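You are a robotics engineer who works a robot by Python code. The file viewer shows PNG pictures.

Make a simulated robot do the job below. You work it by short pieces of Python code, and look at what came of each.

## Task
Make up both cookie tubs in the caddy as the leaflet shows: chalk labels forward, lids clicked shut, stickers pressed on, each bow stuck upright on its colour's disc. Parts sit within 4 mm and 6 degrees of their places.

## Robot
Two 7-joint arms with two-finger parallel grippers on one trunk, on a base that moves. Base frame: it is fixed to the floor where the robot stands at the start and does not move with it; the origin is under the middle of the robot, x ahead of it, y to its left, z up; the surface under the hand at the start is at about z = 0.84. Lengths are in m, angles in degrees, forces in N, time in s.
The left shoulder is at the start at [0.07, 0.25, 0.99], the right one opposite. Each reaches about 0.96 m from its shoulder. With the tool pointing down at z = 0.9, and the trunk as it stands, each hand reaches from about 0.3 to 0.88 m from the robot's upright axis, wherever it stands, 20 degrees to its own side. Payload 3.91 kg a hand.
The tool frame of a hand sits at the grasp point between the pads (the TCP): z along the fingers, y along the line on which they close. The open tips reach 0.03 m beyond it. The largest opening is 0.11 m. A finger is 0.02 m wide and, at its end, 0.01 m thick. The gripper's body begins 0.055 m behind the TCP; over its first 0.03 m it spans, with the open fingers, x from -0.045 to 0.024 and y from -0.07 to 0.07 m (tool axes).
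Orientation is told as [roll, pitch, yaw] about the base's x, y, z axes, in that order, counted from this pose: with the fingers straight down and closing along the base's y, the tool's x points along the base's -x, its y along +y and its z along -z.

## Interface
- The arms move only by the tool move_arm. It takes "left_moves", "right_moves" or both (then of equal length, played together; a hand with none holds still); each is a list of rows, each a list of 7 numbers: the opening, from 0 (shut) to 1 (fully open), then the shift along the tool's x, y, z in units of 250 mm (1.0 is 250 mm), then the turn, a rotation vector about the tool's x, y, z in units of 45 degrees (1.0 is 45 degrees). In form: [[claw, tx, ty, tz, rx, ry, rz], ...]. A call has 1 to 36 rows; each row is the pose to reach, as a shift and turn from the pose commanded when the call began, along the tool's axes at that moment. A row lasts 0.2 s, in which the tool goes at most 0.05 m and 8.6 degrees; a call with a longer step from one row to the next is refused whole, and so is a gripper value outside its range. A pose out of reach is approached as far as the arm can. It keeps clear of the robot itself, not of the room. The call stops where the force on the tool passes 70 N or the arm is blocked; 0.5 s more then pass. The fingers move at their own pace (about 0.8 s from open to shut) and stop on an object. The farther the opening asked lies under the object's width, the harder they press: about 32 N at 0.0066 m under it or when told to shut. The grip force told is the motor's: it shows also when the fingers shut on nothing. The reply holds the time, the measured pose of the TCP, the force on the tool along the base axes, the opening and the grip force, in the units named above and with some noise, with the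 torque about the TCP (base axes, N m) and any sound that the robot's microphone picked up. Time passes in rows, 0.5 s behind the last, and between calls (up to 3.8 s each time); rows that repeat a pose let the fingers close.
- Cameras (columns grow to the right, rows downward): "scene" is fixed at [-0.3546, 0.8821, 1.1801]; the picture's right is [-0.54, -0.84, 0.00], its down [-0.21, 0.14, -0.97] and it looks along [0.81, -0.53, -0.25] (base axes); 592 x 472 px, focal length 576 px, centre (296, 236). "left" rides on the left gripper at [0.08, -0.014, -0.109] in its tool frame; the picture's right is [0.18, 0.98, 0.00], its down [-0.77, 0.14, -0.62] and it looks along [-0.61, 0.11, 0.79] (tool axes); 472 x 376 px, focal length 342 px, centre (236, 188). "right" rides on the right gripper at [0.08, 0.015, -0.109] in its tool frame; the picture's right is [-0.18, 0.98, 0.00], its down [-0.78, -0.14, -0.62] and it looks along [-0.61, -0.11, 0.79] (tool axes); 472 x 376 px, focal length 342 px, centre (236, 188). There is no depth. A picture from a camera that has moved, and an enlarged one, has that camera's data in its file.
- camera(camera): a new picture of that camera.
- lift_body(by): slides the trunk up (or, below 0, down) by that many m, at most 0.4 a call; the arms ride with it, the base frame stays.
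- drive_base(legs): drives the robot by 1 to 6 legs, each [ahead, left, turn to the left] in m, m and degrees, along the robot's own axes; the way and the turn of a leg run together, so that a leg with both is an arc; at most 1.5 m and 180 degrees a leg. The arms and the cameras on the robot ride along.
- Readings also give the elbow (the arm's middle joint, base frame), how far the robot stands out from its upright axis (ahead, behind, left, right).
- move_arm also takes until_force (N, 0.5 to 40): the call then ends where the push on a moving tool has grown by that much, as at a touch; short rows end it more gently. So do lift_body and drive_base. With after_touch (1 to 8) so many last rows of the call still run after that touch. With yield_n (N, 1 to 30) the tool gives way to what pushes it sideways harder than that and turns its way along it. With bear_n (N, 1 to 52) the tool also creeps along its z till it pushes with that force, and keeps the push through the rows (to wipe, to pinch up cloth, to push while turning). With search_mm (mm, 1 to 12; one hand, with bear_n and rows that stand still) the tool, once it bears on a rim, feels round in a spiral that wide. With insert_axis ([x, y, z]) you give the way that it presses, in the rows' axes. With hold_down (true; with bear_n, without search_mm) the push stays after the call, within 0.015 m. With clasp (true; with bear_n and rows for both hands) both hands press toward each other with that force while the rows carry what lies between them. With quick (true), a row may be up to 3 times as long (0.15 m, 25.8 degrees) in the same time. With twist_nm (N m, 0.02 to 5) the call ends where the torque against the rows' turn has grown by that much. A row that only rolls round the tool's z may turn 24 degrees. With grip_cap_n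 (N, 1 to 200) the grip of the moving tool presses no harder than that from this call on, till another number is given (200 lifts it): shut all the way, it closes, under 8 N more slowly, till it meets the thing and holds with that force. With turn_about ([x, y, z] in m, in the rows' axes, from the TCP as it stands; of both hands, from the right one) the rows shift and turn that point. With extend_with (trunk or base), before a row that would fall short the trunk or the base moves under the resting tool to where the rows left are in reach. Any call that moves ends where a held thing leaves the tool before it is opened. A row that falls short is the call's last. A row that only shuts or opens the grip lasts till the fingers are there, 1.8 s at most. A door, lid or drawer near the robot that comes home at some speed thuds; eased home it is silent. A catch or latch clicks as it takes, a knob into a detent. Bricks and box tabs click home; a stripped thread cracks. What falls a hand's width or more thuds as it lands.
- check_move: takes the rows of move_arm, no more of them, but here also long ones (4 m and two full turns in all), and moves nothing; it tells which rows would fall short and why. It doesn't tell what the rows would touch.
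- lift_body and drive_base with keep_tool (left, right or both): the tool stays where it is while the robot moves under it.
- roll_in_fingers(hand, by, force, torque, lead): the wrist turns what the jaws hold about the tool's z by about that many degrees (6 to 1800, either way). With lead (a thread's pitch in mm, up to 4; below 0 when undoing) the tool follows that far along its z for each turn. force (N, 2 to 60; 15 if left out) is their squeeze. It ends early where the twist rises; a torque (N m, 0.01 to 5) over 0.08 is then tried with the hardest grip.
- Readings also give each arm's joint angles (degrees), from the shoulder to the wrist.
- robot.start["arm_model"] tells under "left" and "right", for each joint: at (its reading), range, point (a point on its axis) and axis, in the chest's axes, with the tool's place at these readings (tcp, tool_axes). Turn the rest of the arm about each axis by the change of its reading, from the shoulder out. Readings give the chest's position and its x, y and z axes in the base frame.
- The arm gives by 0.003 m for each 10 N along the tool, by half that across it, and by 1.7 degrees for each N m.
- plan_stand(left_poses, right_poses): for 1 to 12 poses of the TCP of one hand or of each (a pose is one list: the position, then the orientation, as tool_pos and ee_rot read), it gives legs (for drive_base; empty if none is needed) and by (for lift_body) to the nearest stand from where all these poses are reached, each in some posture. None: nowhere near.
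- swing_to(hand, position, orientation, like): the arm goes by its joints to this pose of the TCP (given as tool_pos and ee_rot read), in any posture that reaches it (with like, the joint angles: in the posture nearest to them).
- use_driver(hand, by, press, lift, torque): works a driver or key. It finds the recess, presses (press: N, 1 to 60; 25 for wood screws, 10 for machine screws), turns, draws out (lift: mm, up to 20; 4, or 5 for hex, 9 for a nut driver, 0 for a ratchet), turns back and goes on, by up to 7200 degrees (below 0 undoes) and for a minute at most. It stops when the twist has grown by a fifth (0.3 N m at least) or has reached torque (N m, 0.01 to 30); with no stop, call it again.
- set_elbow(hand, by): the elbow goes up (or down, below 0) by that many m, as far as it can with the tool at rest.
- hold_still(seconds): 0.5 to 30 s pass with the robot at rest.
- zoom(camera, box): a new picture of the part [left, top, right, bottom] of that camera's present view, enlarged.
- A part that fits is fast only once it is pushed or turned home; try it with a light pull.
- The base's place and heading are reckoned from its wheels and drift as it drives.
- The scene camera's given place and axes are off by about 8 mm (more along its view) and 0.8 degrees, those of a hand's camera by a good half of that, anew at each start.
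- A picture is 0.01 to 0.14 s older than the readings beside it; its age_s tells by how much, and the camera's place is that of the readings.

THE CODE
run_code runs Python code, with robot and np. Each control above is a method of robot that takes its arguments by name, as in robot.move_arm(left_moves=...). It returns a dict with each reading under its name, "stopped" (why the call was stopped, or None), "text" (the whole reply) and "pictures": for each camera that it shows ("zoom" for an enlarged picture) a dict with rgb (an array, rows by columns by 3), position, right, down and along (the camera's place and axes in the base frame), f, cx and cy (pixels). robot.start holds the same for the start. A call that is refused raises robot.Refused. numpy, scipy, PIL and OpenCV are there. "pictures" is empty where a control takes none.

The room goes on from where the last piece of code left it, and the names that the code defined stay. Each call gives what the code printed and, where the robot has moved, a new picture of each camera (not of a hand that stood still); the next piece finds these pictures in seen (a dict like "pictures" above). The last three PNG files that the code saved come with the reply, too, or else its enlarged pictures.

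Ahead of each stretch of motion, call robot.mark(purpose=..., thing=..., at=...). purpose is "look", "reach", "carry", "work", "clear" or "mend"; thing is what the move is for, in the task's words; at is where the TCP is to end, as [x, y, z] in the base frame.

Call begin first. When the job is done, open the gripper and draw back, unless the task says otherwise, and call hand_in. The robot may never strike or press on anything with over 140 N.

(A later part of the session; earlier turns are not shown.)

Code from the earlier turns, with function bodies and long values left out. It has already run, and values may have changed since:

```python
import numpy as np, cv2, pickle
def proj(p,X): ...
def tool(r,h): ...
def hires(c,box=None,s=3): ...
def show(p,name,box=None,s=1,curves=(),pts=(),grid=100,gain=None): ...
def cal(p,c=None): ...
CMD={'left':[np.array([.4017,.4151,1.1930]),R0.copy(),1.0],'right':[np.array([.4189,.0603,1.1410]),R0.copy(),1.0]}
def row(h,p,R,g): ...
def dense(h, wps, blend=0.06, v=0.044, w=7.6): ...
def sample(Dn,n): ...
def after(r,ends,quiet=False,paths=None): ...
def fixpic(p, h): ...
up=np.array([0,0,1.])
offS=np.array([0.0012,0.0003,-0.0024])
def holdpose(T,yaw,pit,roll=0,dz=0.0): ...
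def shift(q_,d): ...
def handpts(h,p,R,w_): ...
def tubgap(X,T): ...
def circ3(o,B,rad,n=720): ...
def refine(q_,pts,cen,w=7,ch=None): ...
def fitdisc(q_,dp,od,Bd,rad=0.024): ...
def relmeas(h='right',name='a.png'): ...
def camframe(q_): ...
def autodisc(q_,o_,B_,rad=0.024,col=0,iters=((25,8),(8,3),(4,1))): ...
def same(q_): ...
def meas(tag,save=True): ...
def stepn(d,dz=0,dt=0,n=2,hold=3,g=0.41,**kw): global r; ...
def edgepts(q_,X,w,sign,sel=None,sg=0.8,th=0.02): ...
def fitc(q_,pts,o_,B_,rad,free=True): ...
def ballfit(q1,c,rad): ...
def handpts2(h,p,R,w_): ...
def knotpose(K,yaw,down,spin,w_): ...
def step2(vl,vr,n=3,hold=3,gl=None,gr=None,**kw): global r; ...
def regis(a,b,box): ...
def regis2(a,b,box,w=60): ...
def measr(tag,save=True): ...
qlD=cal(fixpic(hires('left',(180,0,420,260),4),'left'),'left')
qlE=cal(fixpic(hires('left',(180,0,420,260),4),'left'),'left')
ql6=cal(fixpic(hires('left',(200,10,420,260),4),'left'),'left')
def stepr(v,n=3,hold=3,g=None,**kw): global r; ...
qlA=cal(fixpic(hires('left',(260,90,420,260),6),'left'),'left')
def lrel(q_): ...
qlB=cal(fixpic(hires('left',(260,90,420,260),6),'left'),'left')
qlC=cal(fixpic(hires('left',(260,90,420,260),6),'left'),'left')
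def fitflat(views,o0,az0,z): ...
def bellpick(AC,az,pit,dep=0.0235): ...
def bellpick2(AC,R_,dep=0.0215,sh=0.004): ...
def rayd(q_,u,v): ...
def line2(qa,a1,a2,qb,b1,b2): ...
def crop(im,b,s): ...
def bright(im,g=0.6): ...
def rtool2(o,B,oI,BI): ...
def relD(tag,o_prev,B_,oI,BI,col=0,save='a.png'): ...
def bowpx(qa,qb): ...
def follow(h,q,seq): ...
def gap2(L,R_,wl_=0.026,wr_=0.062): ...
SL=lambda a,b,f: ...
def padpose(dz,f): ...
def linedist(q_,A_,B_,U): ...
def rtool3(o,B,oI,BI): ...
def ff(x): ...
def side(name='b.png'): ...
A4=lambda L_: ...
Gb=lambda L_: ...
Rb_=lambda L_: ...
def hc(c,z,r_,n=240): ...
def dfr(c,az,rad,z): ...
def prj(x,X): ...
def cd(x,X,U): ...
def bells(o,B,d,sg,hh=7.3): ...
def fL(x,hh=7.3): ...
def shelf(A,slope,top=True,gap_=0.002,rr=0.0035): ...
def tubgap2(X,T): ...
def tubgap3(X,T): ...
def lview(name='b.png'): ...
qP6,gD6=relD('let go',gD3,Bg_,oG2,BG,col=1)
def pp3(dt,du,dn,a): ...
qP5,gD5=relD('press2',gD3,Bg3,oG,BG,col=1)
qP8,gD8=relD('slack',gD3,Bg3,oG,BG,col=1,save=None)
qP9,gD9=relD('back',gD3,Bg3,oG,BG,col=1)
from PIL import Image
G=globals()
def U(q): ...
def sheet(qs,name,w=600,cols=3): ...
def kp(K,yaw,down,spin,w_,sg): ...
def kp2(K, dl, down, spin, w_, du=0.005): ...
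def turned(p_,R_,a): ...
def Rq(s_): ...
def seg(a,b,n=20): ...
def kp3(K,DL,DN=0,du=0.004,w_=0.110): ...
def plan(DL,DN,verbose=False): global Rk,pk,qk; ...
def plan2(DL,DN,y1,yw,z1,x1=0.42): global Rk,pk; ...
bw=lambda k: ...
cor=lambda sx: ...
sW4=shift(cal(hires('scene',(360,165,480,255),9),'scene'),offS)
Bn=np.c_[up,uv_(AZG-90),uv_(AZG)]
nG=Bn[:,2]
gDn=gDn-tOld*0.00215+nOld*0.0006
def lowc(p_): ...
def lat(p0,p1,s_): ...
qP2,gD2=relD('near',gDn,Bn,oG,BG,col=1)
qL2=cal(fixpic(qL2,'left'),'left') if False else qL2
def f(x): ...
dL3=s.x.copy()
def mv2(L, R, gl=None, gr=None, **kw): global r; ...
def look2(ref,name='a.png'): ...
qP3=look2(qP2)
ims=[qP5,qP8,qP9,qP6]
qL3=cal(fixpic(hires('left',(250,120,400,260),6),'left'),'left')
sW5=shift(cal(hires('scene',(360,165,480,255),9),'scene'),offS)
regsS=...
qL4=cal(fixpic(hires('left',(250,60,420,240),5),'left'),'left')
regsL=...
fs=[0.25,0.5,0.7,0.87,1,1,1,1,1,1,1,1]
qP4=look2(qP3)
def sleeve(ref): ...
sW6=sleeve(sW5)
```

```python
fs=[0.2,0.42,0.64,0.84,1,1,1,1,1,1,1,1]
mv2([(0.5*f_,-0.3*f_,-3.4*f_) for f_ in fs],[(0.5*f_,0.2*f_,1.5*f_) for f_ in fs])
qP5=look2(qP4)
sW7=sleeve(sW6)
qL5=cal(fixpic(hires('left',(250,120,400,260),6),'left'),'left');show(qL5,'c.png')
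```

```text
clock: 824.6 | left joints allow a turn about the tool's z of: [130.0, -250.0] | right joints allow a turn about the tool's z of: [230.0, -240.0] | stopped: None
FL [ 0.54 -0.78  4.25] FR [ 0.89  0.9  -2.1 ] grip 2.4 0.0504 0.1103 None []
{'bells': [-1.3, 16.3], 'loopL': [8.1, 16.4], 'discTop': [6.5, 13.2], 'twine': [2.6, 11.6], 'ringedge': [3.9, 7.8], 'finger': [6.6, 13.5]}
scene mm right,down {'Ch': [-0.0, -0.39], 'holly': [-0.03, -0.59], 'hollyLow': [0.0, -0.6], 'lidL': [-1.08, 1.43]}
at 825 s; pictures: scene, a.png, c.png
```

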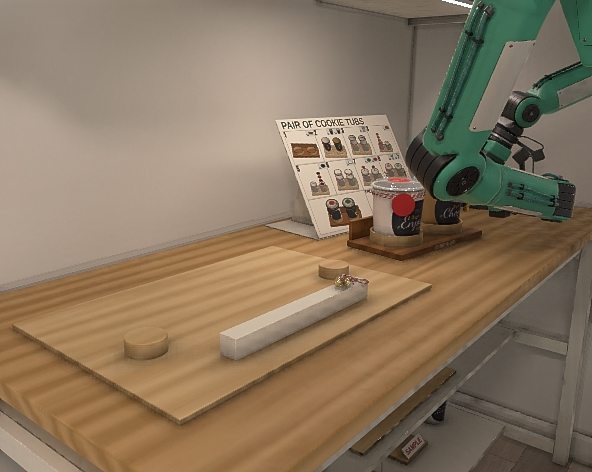

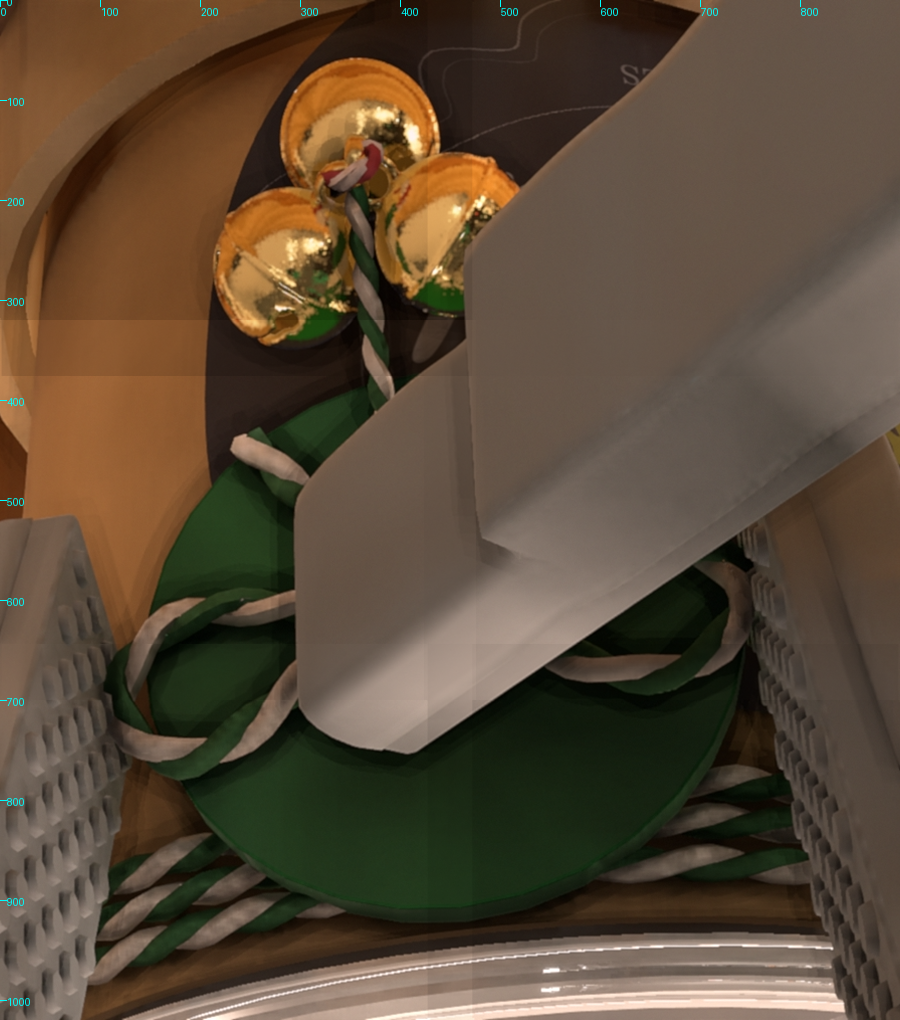

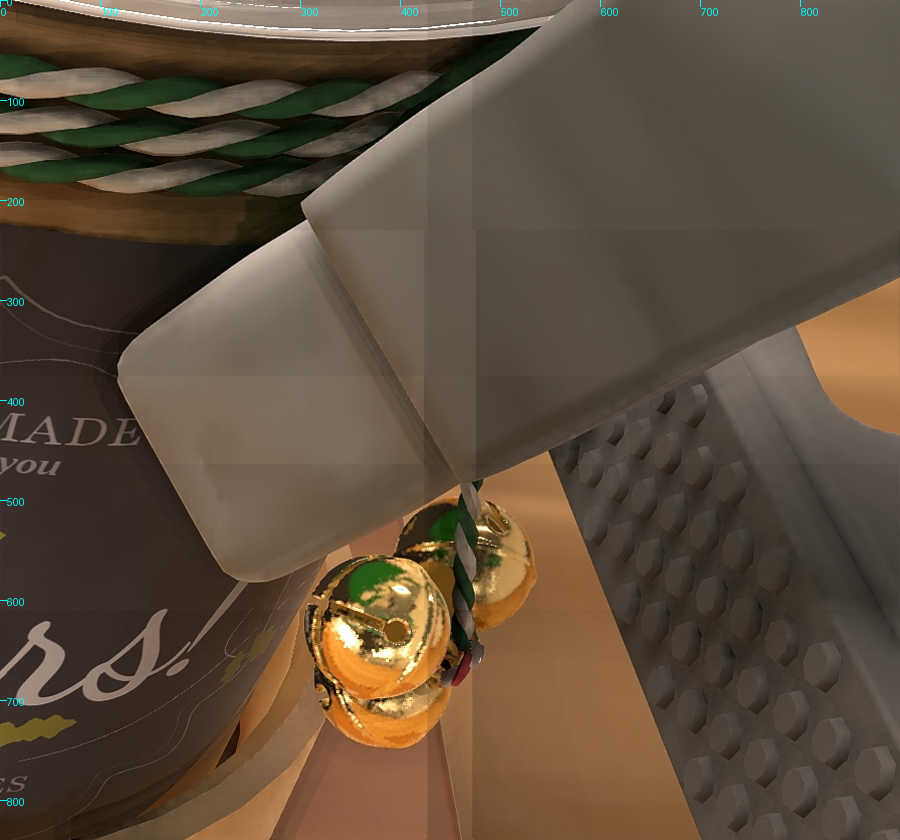

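```python
fs=[0.35,0.7,1,1,1,1,1,1,1,1]
mv2([(0.35*f_,-0.2*f_,1.7*f_) for f_ in fs],[(0.5*f_,0.2*f_,-0.8*f_) for f_ in fs])
qP6b=look2(qP5)
sW8=sleeve(sW7)
# plan of the right hand's way to the lid
cR,RRc=CMD['right'][0].copy(),CMD['right'][1].copy()
TRc=(gDn-nG*0.0595)[:2];print(TRc)
ph,Rh_=holdpose(TRc,53.8,-29);Rh_=RRc;print(ph)
wr=[(cR-RRc[:,2]*0.022,RRc,0.58,0.35),(cR-RRc[:,2]*0.030+up*0.036,RRc,0.4,0.7),(ph+up*0.022+nG*0.010,RRc,0.0,0.8),(ph+up*0.004,RRc,0.0,0.3)]
g0=CMD['right'][2];CMD['right'][2]=0.58;Dr=dense('right',wr,0.015);srp=sample(Dr,int(np.ceil(Dr[0][-1]+1.7))+2);CMD['right'][2]=g0
for p_,R_,g_ in srp:
    X=handpts2('right',p_,R_,g_*0.11)
    print(np.round(p_,3),round(g_,2),round(float(gap2((CMD['left'][0]+dL3,CMD['left'][1]),(p_,R_),0.11,g_*0.11)),3),round(float(tubgap3(X,TRc)[0]),3))
```

```text
clock: 826.7 | left joints allow a turn about the tool's z of: [130.0, -250.0] | right joints allow a turn about the tool's z of: [230.0, -240.0] | stopped: None
FL [1.75 0.32 2.74] FR [-0.76 -0.05 -0.17] grip 2.1 0.0504 0.1103 None []
{'bells': [-0.8, -0.7], 'loopL': [-0.3, 0.1], 'discTop': [0.0, 0.5], 'twine': [-0.1, 0.1], 'ringedge': [-5.3, -10.4], 'finger': [0.0, -2.7]}
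scene mm right,down {'Ch': [-0.52, -0.31], 'holly': [-0.49, -0.46], 'hollyLow': [-0.28, -0.54], 'lidL': [-0.52, -0.55]}
[ 0.5704 -0.1083]
[ 0.5618 -0.12    1.0204]
[ 0.527 -0.169  0.974] 0.58 0.014 0.003
[ 0.525 -0.172  0.982] 0.58 0.014 0.003
[ 0.522 -0.176  0.994] 0.56 0.015 0.006
[ 0.52  -0.177  1.016] 0.47 0.023 0.007
[ 0.525 -0.171  1.034] 0.34 0.039 0.018
[ 0.54  -0.151  1.038] 0.18 0.042 0.017
[ 0.554 -0.131  1.041] 0.02 0.055 0.02
[ 0.559 -0.125  1.034] 0.0 0.057 0.013
[ 0.561 -0.122  1.028] 0.0 0.057 0.006
[ 0.562 -0.12   1.024] 0.0 0.057 0.003
at 827 s; pictures: scene, a.png
```

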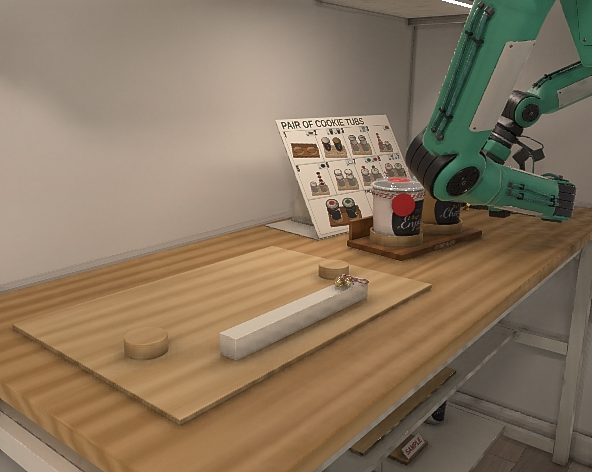

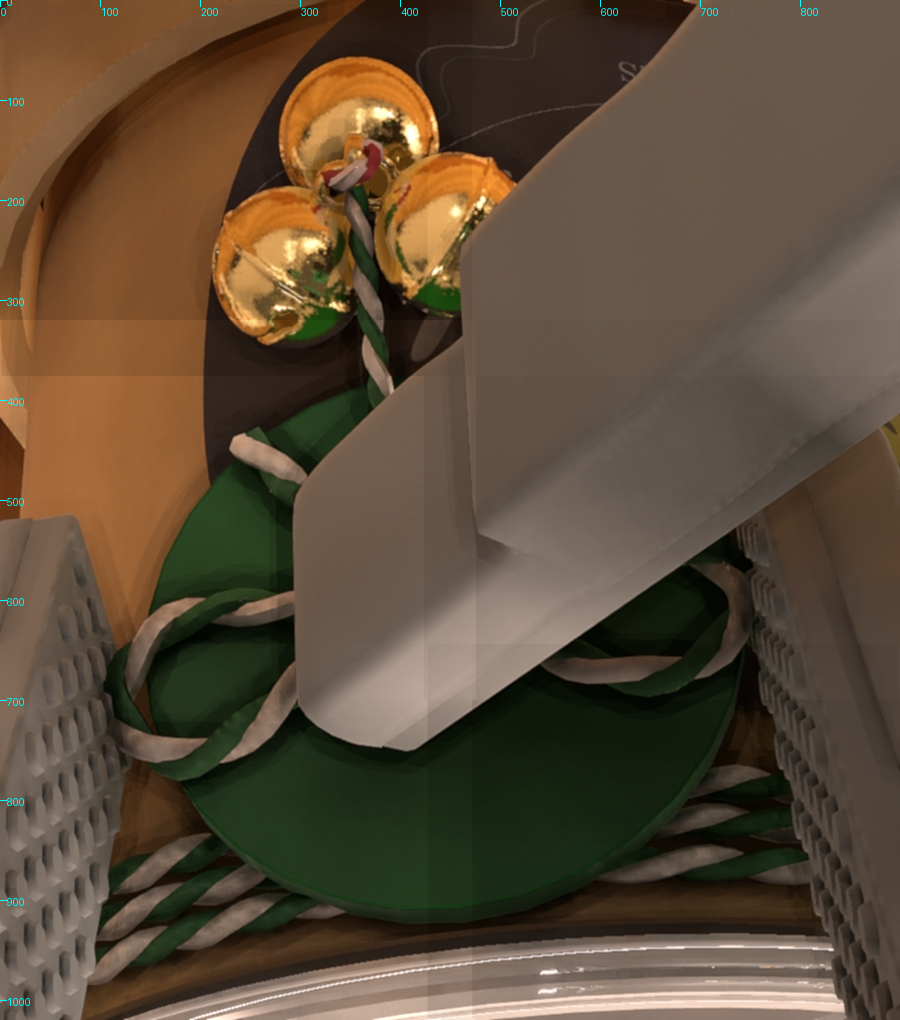

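```python
cL=CMD['left'][0].copy();RL=CMD['left'][1].copy()
sr=[(cR,RRc,0.50),(cR,RRc,0.55),(cR,RRc,0.58),(cR,RRc,0.58)]+srp+[srp[-1]]*4
sl=[(cL,RL,1.0) for i in range(len(sr))]
rows=dict(left_moves=[row('left',*x) for x in sl],right_moves=[row('right',*x) for x in sr]);t=robot.check_move(**rows)['text'];assert 'every row' in t,t
robot.mark(purpose='reach',thing='cocoa tub lid, to hold the tub down',at=list(map(float,ph)))
r=after(robot.move_arm(**rows),{'left':sl[-1],'right':sr[-1]},quiet=True);CMD['left'][0]=cL.copy();CMD['right']=[sr[-1][0].copy(),RRc,0.0]
print(np.round(Bn.T@np.array(r['left_mean force']),2),r['right_mean force'],r['right_opening'],[l for l in r['text'].split('\n') if not l.startswith(('left','right','chest','trunk','robot','stands','clock'))])
def lbow(name='b.png'):
    q_=cal(fixpic(hires('left',(240,70,410,260),5),'left'),'left');show(q_,name);return q_
qLa=lbow()
sW9=sleeve(sW8)
q_=cal(fixpic(hires('right',(110,0,380,240),3.5),'right'),'right');show(q_,'a.png')
```

```text
clock: 831.2 | left joints allow a turn about the tool's z of: [130.0, -250.0] | right joints allow a turn about the tool's z of: [220.0, -240.0] | stopped: None
[1.15 0.55 2.47] [-0.23, 0.0, 0.09] 0.0313 []
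scene mm right,down {'Ch': [-0.08, -0.34], 'holly': [-0.1, -0.34], 'hollyLow': [-0.02, -0.25], 'lidL': [0.46, -1.27]}
at 833 s; pictures: scene, right, b.png, a.png
```

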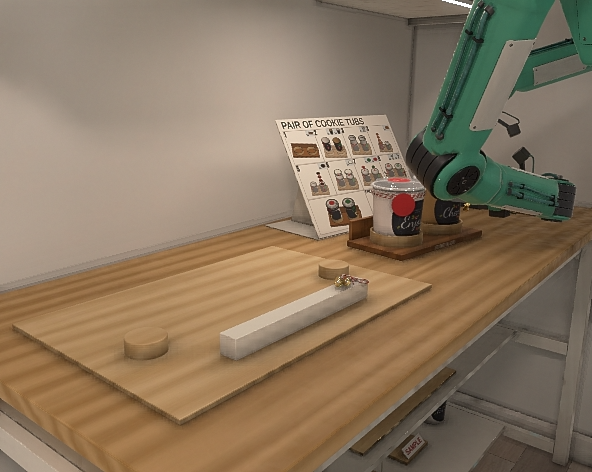

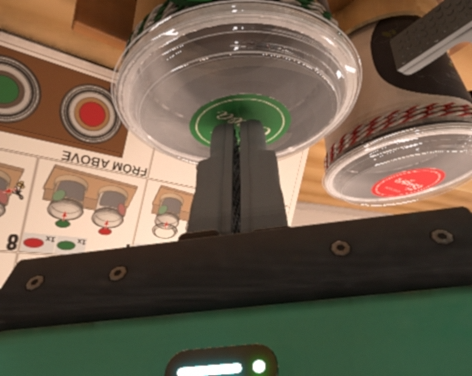

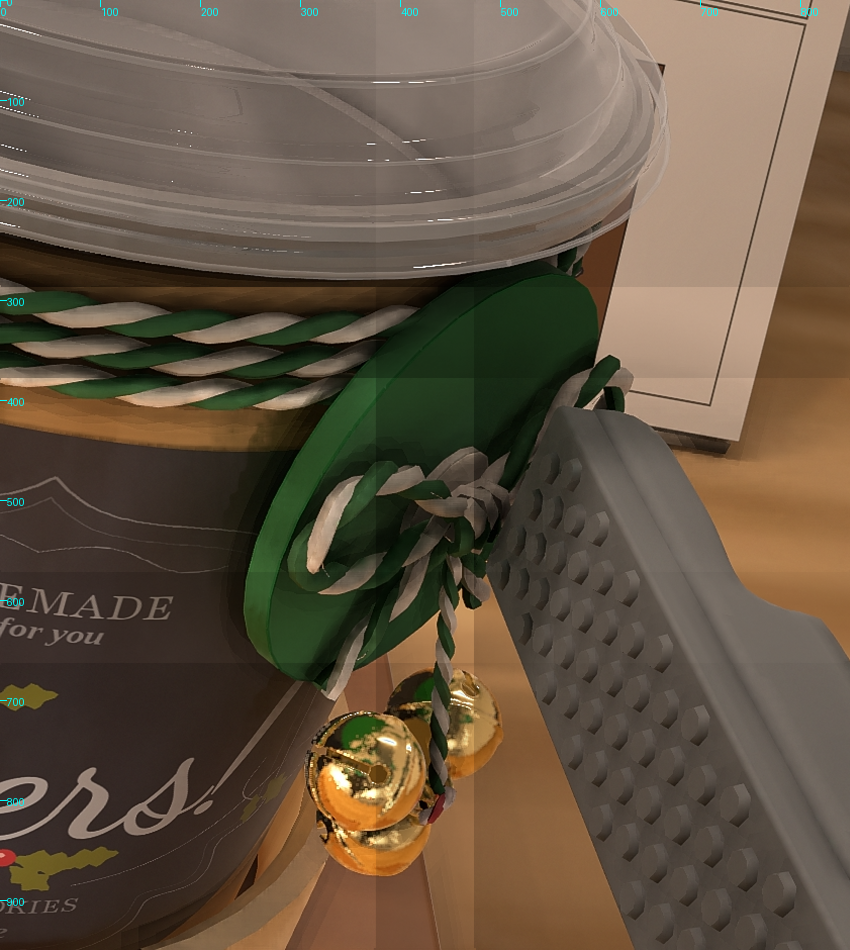

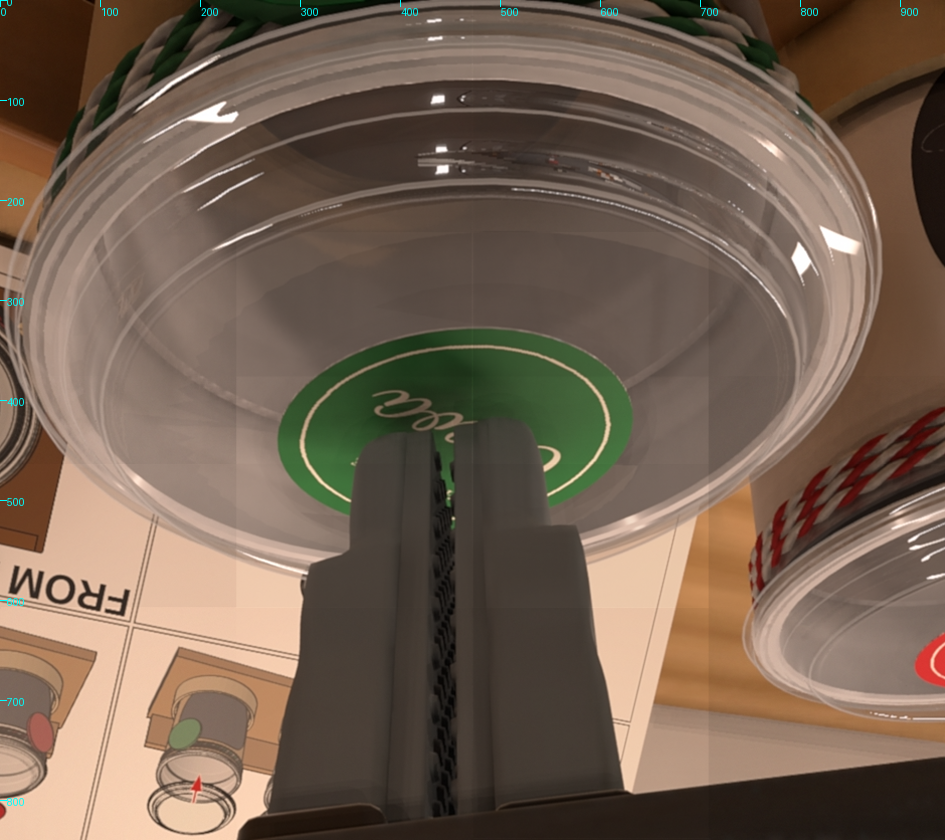

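```python
robot.mark(purpose='work',thing='green bow pressed on, cocoa tub held down',at=list(map(float,CMD['left'][0]-nG*0.007)))
zr=[1.5,3.2,5,7.5,10.5,13.5,15.5,16.5,16.5,16.5,16.5,16.5,16.5,16.5,16.5,16.5]
nl=[0,0,0,0,0,0.4,1.2,2.2,3.2,3.8,4,4,4,4,4,4]
mv2([(-0.2*min(1,i/4),0,-v) for i,v in enumerate(nl)],[(-z,0,0) for z in zr],grip_cap_n=28)
qLb=lbow()
sW10=sleeve(sW9)
```

```text
clock: 836.2 | left joints allow a turn about the tool's z of: [130.0, -250.0] | right joints allow a turn about the tool's z of: [220.0, -240.0] | stopped: None
FL [ 0.19 -0.9   7.09] FR [25.76  0.92  6.5 ] grip 4.4 0.0001 0.1103 None []
scene mm right,down {'Ch': [-0.09, 0.22], 'holly': [-0.01, 0.34], 'hollyLow': [-0.01, 0.37], 'lidL': [0.47, 0.24]}
at 836 s; pictures: scene, right, b.png
```

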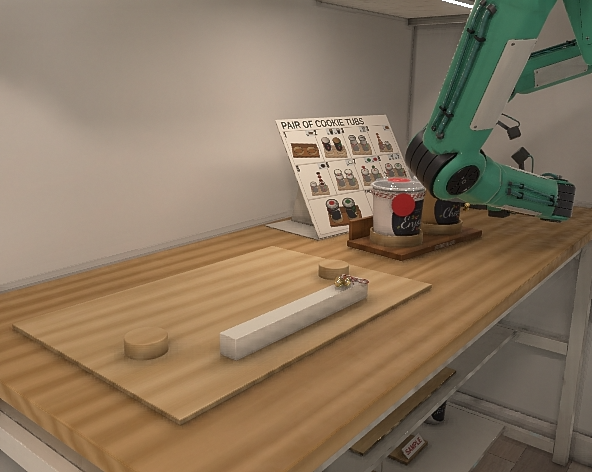

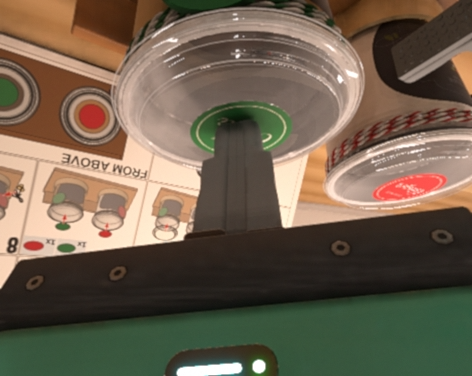

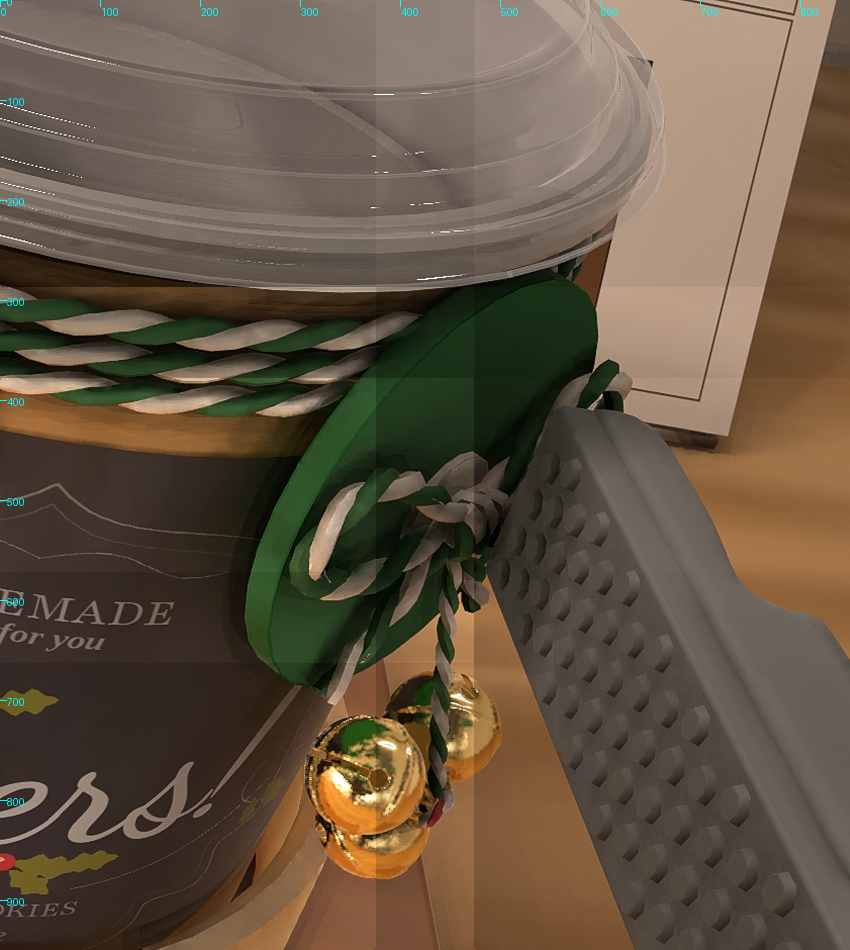

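```python
qLz=cal(fixpic(hires('left',(280,115,380,255),8),'left'),'left');qLz=shift(qLz,dL3)
show(qLz,'a.png',curves=[proj(qLz,circ3(gDn-nG*0.003+up*0.002,Bn,0.024,90))])
print(np.round(Bn.T@(tool(r,'left')[0]-CMD['left'][0])*1e3,1))
```

```text
[0.3 2.  3.4]
at 836 s; pictures: a.png
```

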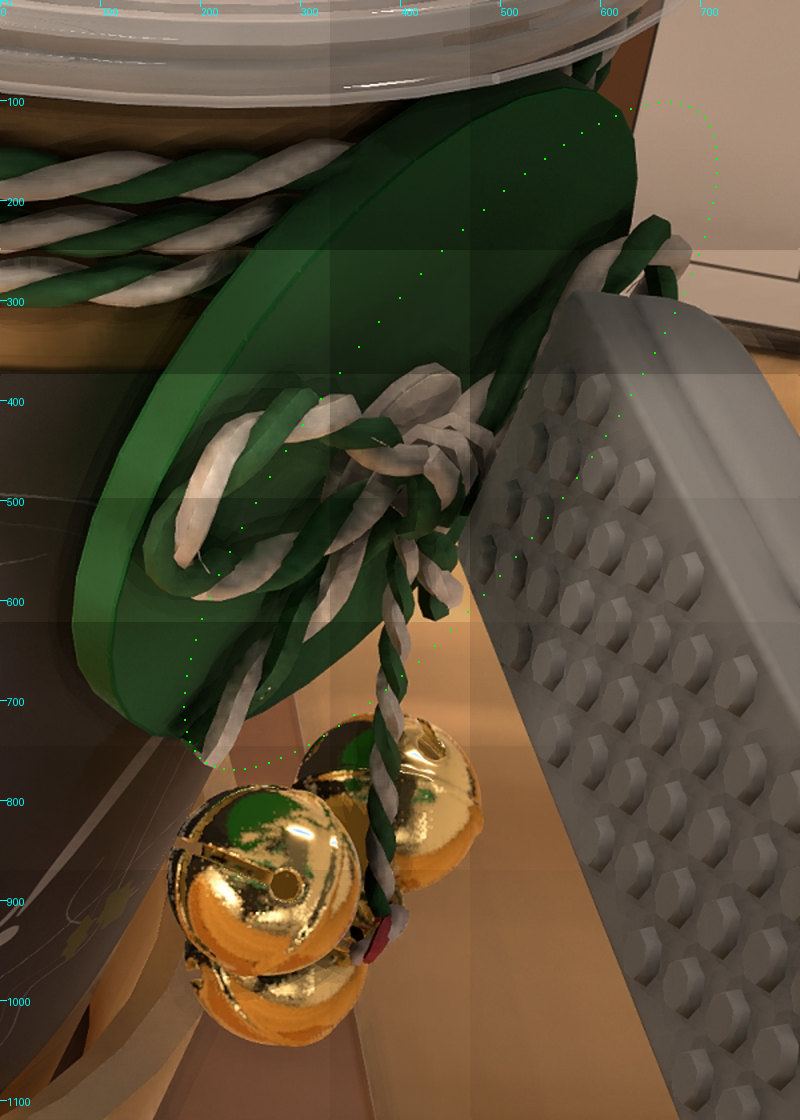

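```python
fs=[0.12,0.33,0.58,0.8,0.94,1]+[1]*14
mv2([(0.2*f_,-1.1*f_,-6.3*f_) for f_ in fs],[(-3.5*f_,0,4.5*f_) for f_ in fs])
qLc_=lbow()
sW11=sleeve(sW10)
def lrel(qa,qb):
    regs={'loop':(290,460,420,600),'bells':(305,710,425,875),'discTop':(470,275,605,350),'discLow':(240,560,300,690),'twine':(20,300,250,420),'text':(0,580,180,660)}
    print({k:np.round(regis2(qa['rgb'],qb['rgb'],b,60),1).tolist() for k,b in regs.items()})
lrel(qLb,qLc_)
```

```text
clock: 840.3 | left joints allow a turn about the tool's z of: [130.0, -250.0] | right joints allow a turn about the tool's z of: [220.0, -240.0] | stopped: None
FL [-3.42 -0.77 16.35] FR [30.47  0.45 -3.35] grip 5.7 0.0001 0.1103 None []
scene mm right,down {'Ch': [-0.24, 0.12], 'holly': [-0.26, 0.22], 'hollyLow': [-0.16, 0.26], 'lidL': [-2.09, 8.06]}
{'loop': [3.8, 3.9], 'bells': [2.9, 0.7], 'discTop': [-0.1, 5.3], 'discLow': [3.4, 4.2], 'twine': [1.3, 8.1], 'text': [2.4, 6.0]}
at 840 s; pictures: scene, left, b.png
```

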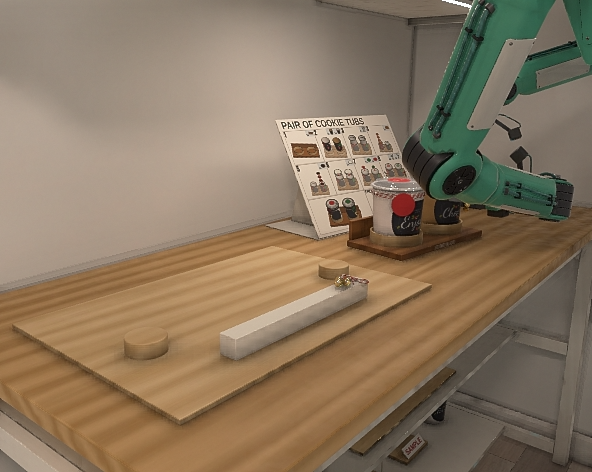

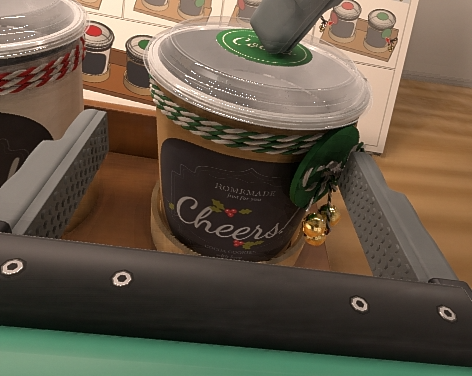

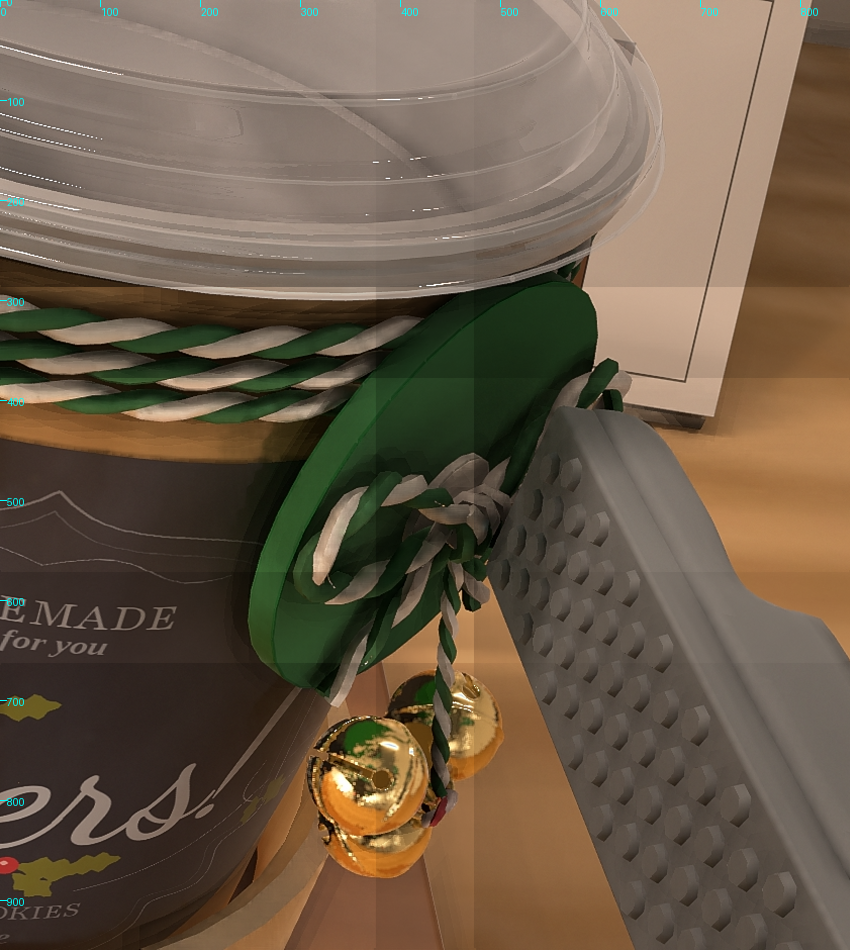

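```python
robot.mark(purpose='clear',thing='green bow',at=list(map(float,CMD['left'][0]+nG*0.02)))
def easeL(d,n=4,hold=5):
    fs=[(i+1)/n for i in range(n)]+[1]*hold
    mv2([tuple(np.array(d)*f_) for f_ in fs],[(0,0,0)]*len(fs))
    return Bn.T@np.array(r['left_mean force'])
F=easeL((-0.35,0.95,6.3));print(F)
F=easeL((np.clip(F[0]/3+0.25,-1,1),np.clip(F[1]/2.5+0.5,-1,1),np.clip((F[2]-2.8)/1.45,0,3.5)),n=3);print(F)
qLd=lbow();lrel(qLc_,qLd)
```

```text
clock: 842.2 | left joints allow a turn about the tool's z of: [130.0, -250.0] | right joints allow a turn about the tool's z of: [220.0, -240.0] | stopped: None
FL [-3.11 -1.18  9.41] FR [32.87  1.6  -1.24] grip 5.3 0.0001 0.1103 None []
[-3.11   -1.1792  9.4123]
clock: 843.9 | left joints allow a turn about the tool's z of: [130.0, -250.0] | right joints allow a turn about the tool's z of: [220.0, -240.0] | stopped: None
FL [-0.37  0.81  3.64] FR [33.22  0.38 -0.14] grip 5.2 0.0001 0.1103 None []
[-0.37    0.81    3.6393]
{'loop': [-6.2, -5.9], 'bells': [-5.7, -2.8], 'discTop': [3.2, -5.7], 'discLow': [-5.9, -7.0], 'twine': [-1.0, -11.6], 'text': [13.7, -8.7]}
at 844 s; pictures: scene, left, b.png
```

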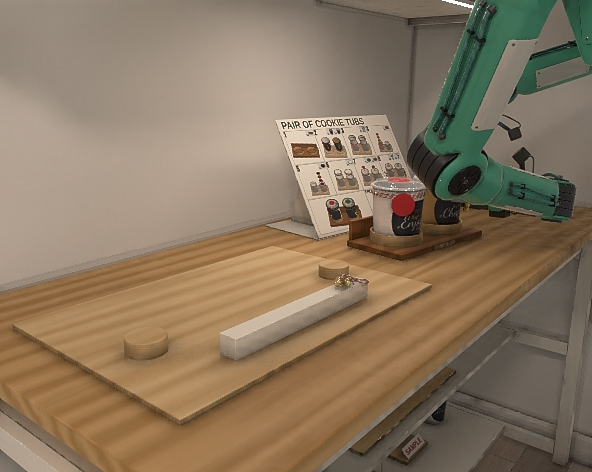

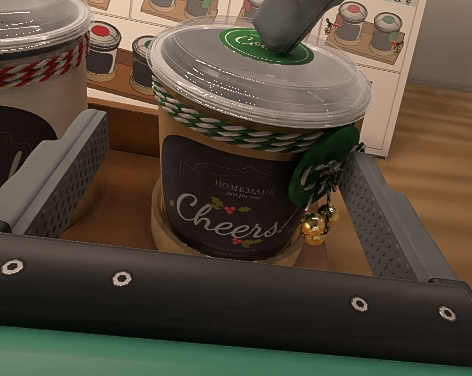

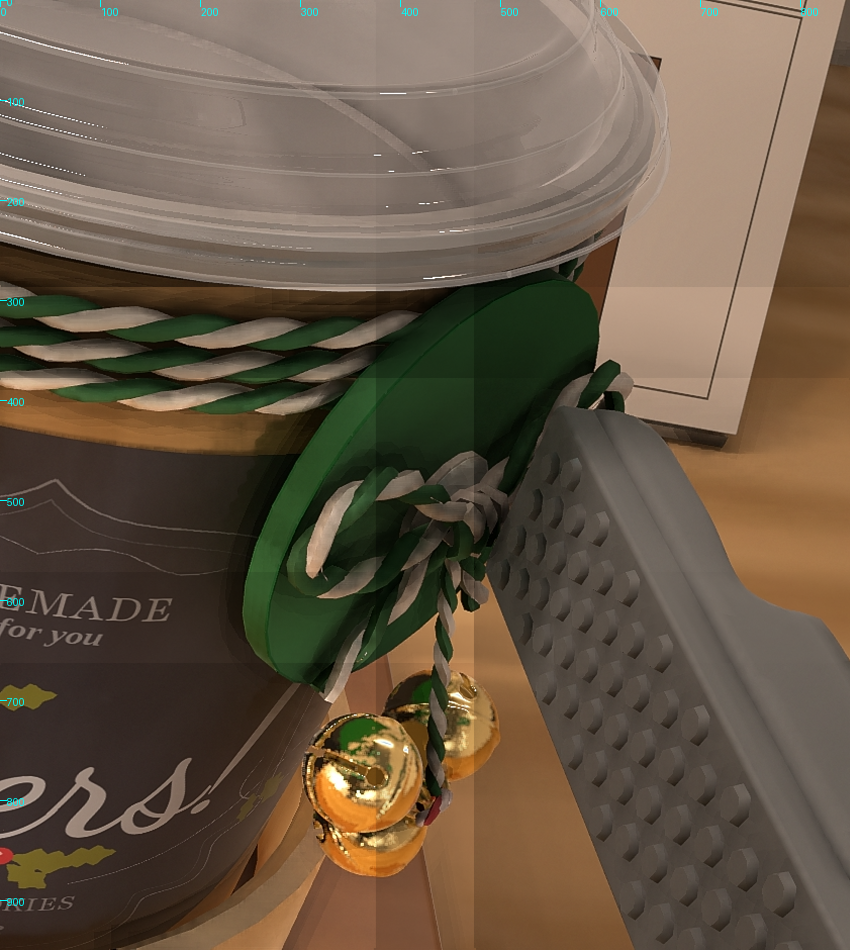

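```python
F=easeL((-0.15,0.5,1.7),n=3,hold=7);print(F)
qLe=lbow('a.png');lrel(qLd,qLe)
F=easeL((np.clip(F[0]/3-0.1,-0.5,0.5),np.clip(F[1]/2.5+0.1,-0.5,0.5),np.clip((F[2]-0.35)/1.4,0.2,1.3)),n=3,hold=7);print(F)
qLf=lbow();lrel(qLe,qLf)
```

```text
clock: 846.6 | left joints allow a turn about the tool's z of: [130.0, -250.0] | right joints allow a turn about the tool's z of: [220.0, -240.0] | stopped: None
FL [0.36 0.18 1.76] FR [32.92  0.6   0.35] grip 5.4 0.0001 0.1103 None []
[0.36   0.181  1.7577]
{'loop': [-5.2, -2.4], 'bells': [-3.9, -1.3], 'discTop': [4.1, -4.7], 'discLow': [-4.8, -2.9], 'twine': [-4.2, -4.2], 'text': [13.7, -1.9]}
clock: 848.6 | left joints allow a turn about the tool's z of: [130.0, -250.0] | right joints allow a turn about the tool's z of: [220.0, -240.0] | stopped: None
FL [0.28 0.24 1.26] FR [33.17  0.4   0.54] grip 5.0 0.0001 0.1103 None []
[0.28   0.2389 1.2646]
{'loop': [-4.9, 0.7], 'bells': [-3.8, 0.9], 'discTop': [0.3, -2.7], 'discLow': [-4.7, 0.4], 'twine': [-5.8, 0.0], 'text': [12.9, 2.8]}
at 849 s; pictures: scene, a.png, b.png
```

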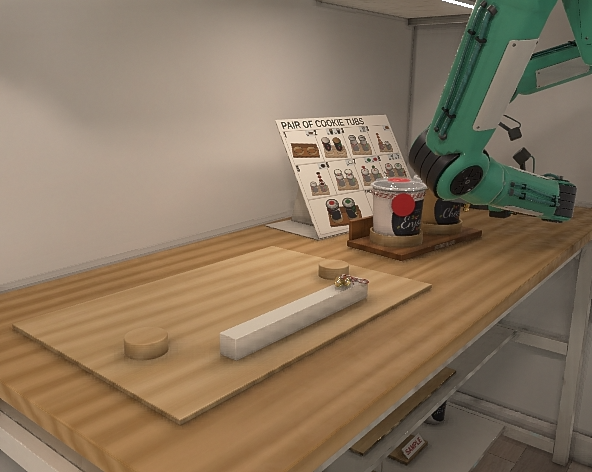

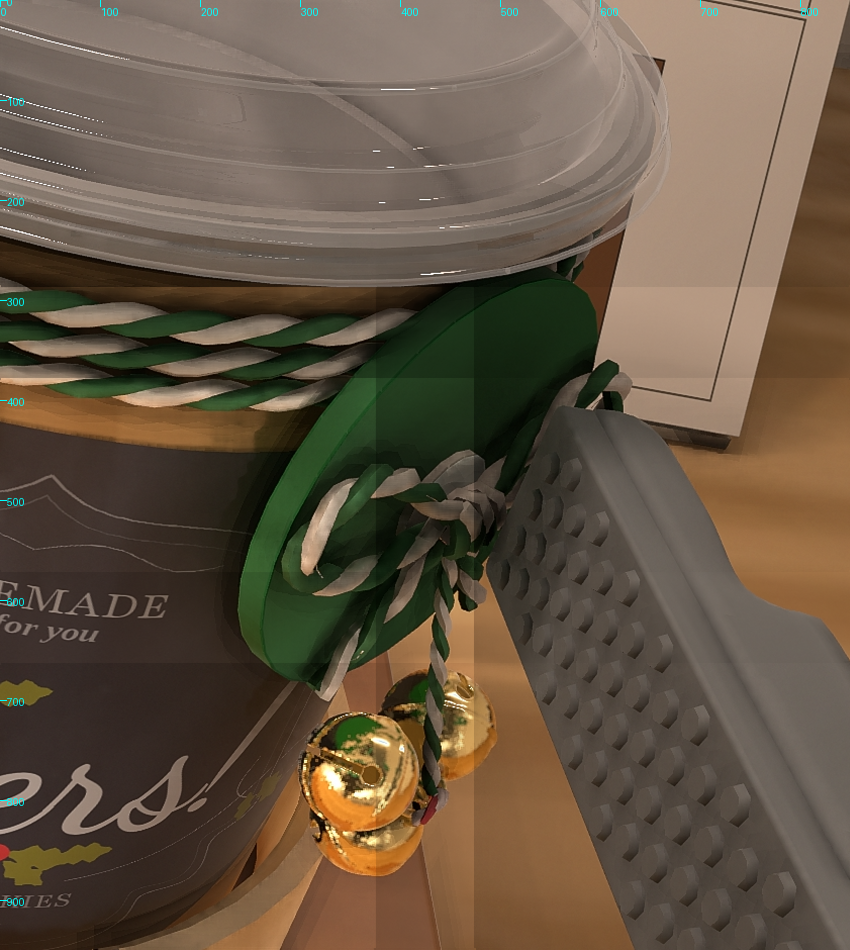

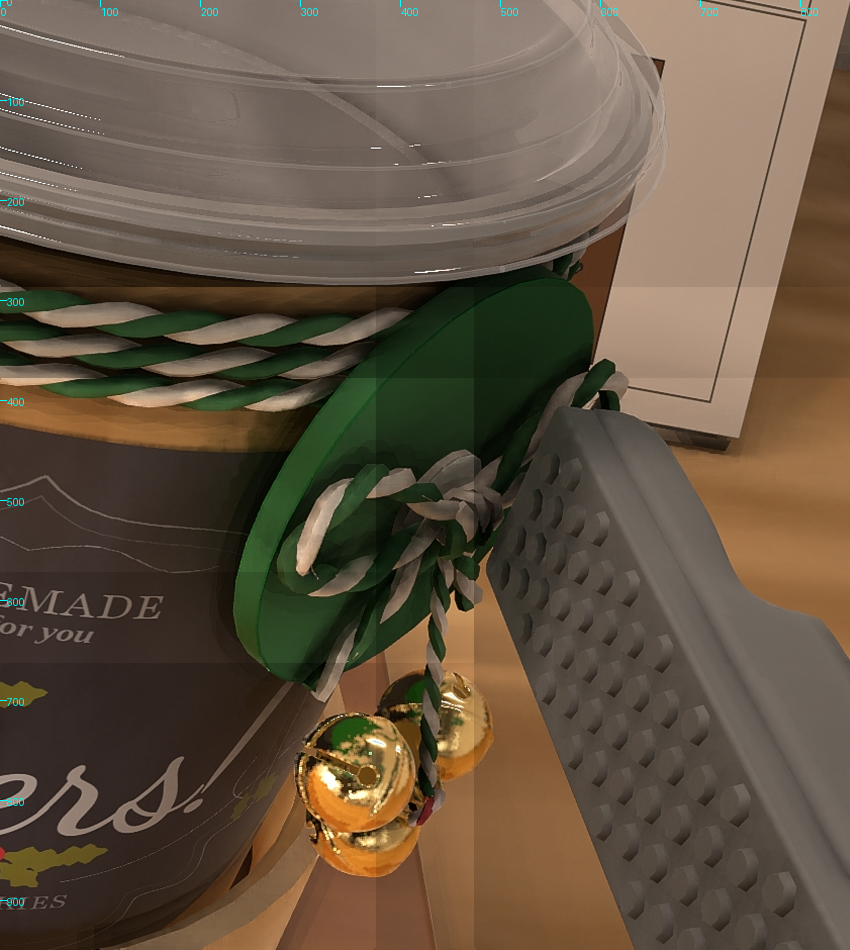

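```python
F=easeL((0.0,0.25,1.6),n=5,hold=4);print(F)
qLg=lbow('a.png');lrel(qLf,qLg)
sW12=sleeve(sW11)
```

```text
clock: 850.5 | left joints allow a turn about the tool's z of: [130.0, -250.0] | right joints allow a turn about the tool's z of: [220.0, -240.0] | stopped: None
FL [0.21 0.2  0.16] FR [32.85  0.62  0.64] grip 5.5 0.0001 0.1103 None []
[0.21   0.2035 0.163 ]
{'loop': [-6.2, 5.7], 'bells': [-7.0, 1.0], 'discTop': [-3.9, 7.9], 'discLow': [-6.1, 3.4], 'twine': [-4.2, 7.1], 'text': [13.2, 4.0]}
scene mm right,down {'Ch': [0.73, 1.31], 'holly': [0.83, 1.65], 'hollyLow': [0.25, 1.67], 'lidL': [-7.8, -3.82]}
at 851 s; pictures: scene, a.png
```

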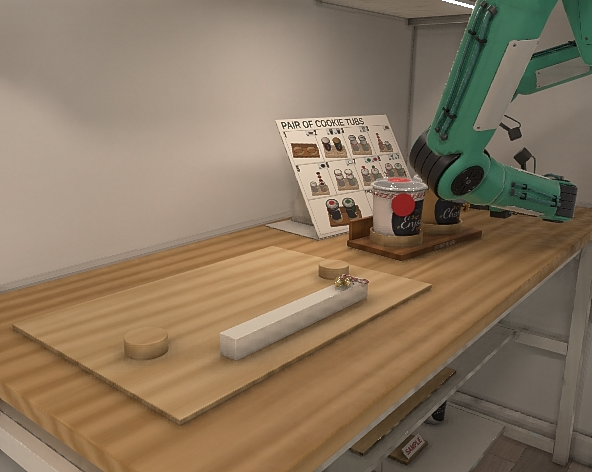

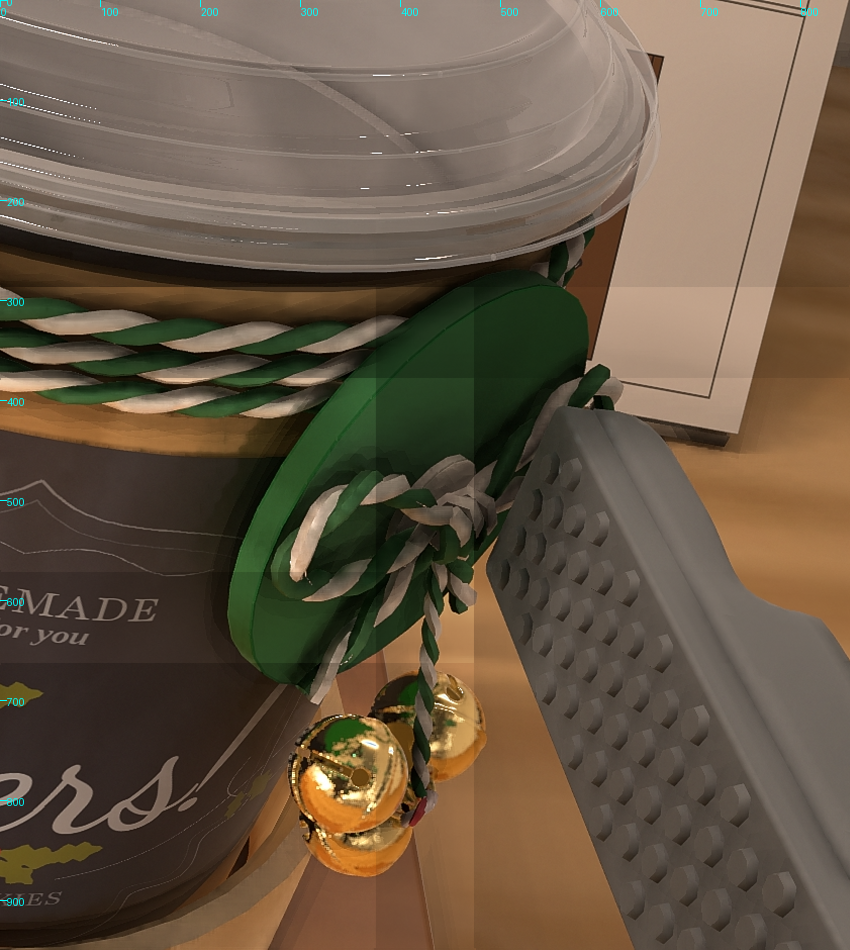

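```python
F=easeL((-0.3,0.0,2.5),n=5,hold=4);print(F)
qLh=lbow('a.png');lrel(qLg,qLh)
sW13=sleeve(sW12)
```

```text
clock: 852.4 | left joints allow a turn about the tool's z of: [130.0, -250.0] | right joints allow a turn about the tool's z of: [220.0, -240.0] | stopped: None
FL [-0.27 -0.13 -0.03] FR [32.68  0.63  0.3 ] grip 5.6 0.0001 0.1103 None []
[-0.27   -0.1273 -0.0263]
{'loop': [-17.0, -16.5], 'bells': [-14.9, -15.6], 'discTop': [-8.1, -3.5], 'discLow': [-16.9, -16.7], 'twine': [-17.3, -16.5], 'text': [3.7, -14.0]}
scene mm right,down {'Ch': [-0.03, -0.02], 'holly': [-0.03, -0.01], 'hollyLow': [-0.01, -0.0], 'lidL': [-0.02, -0.01]}
at 852 s; pictures: scene, a.png
```

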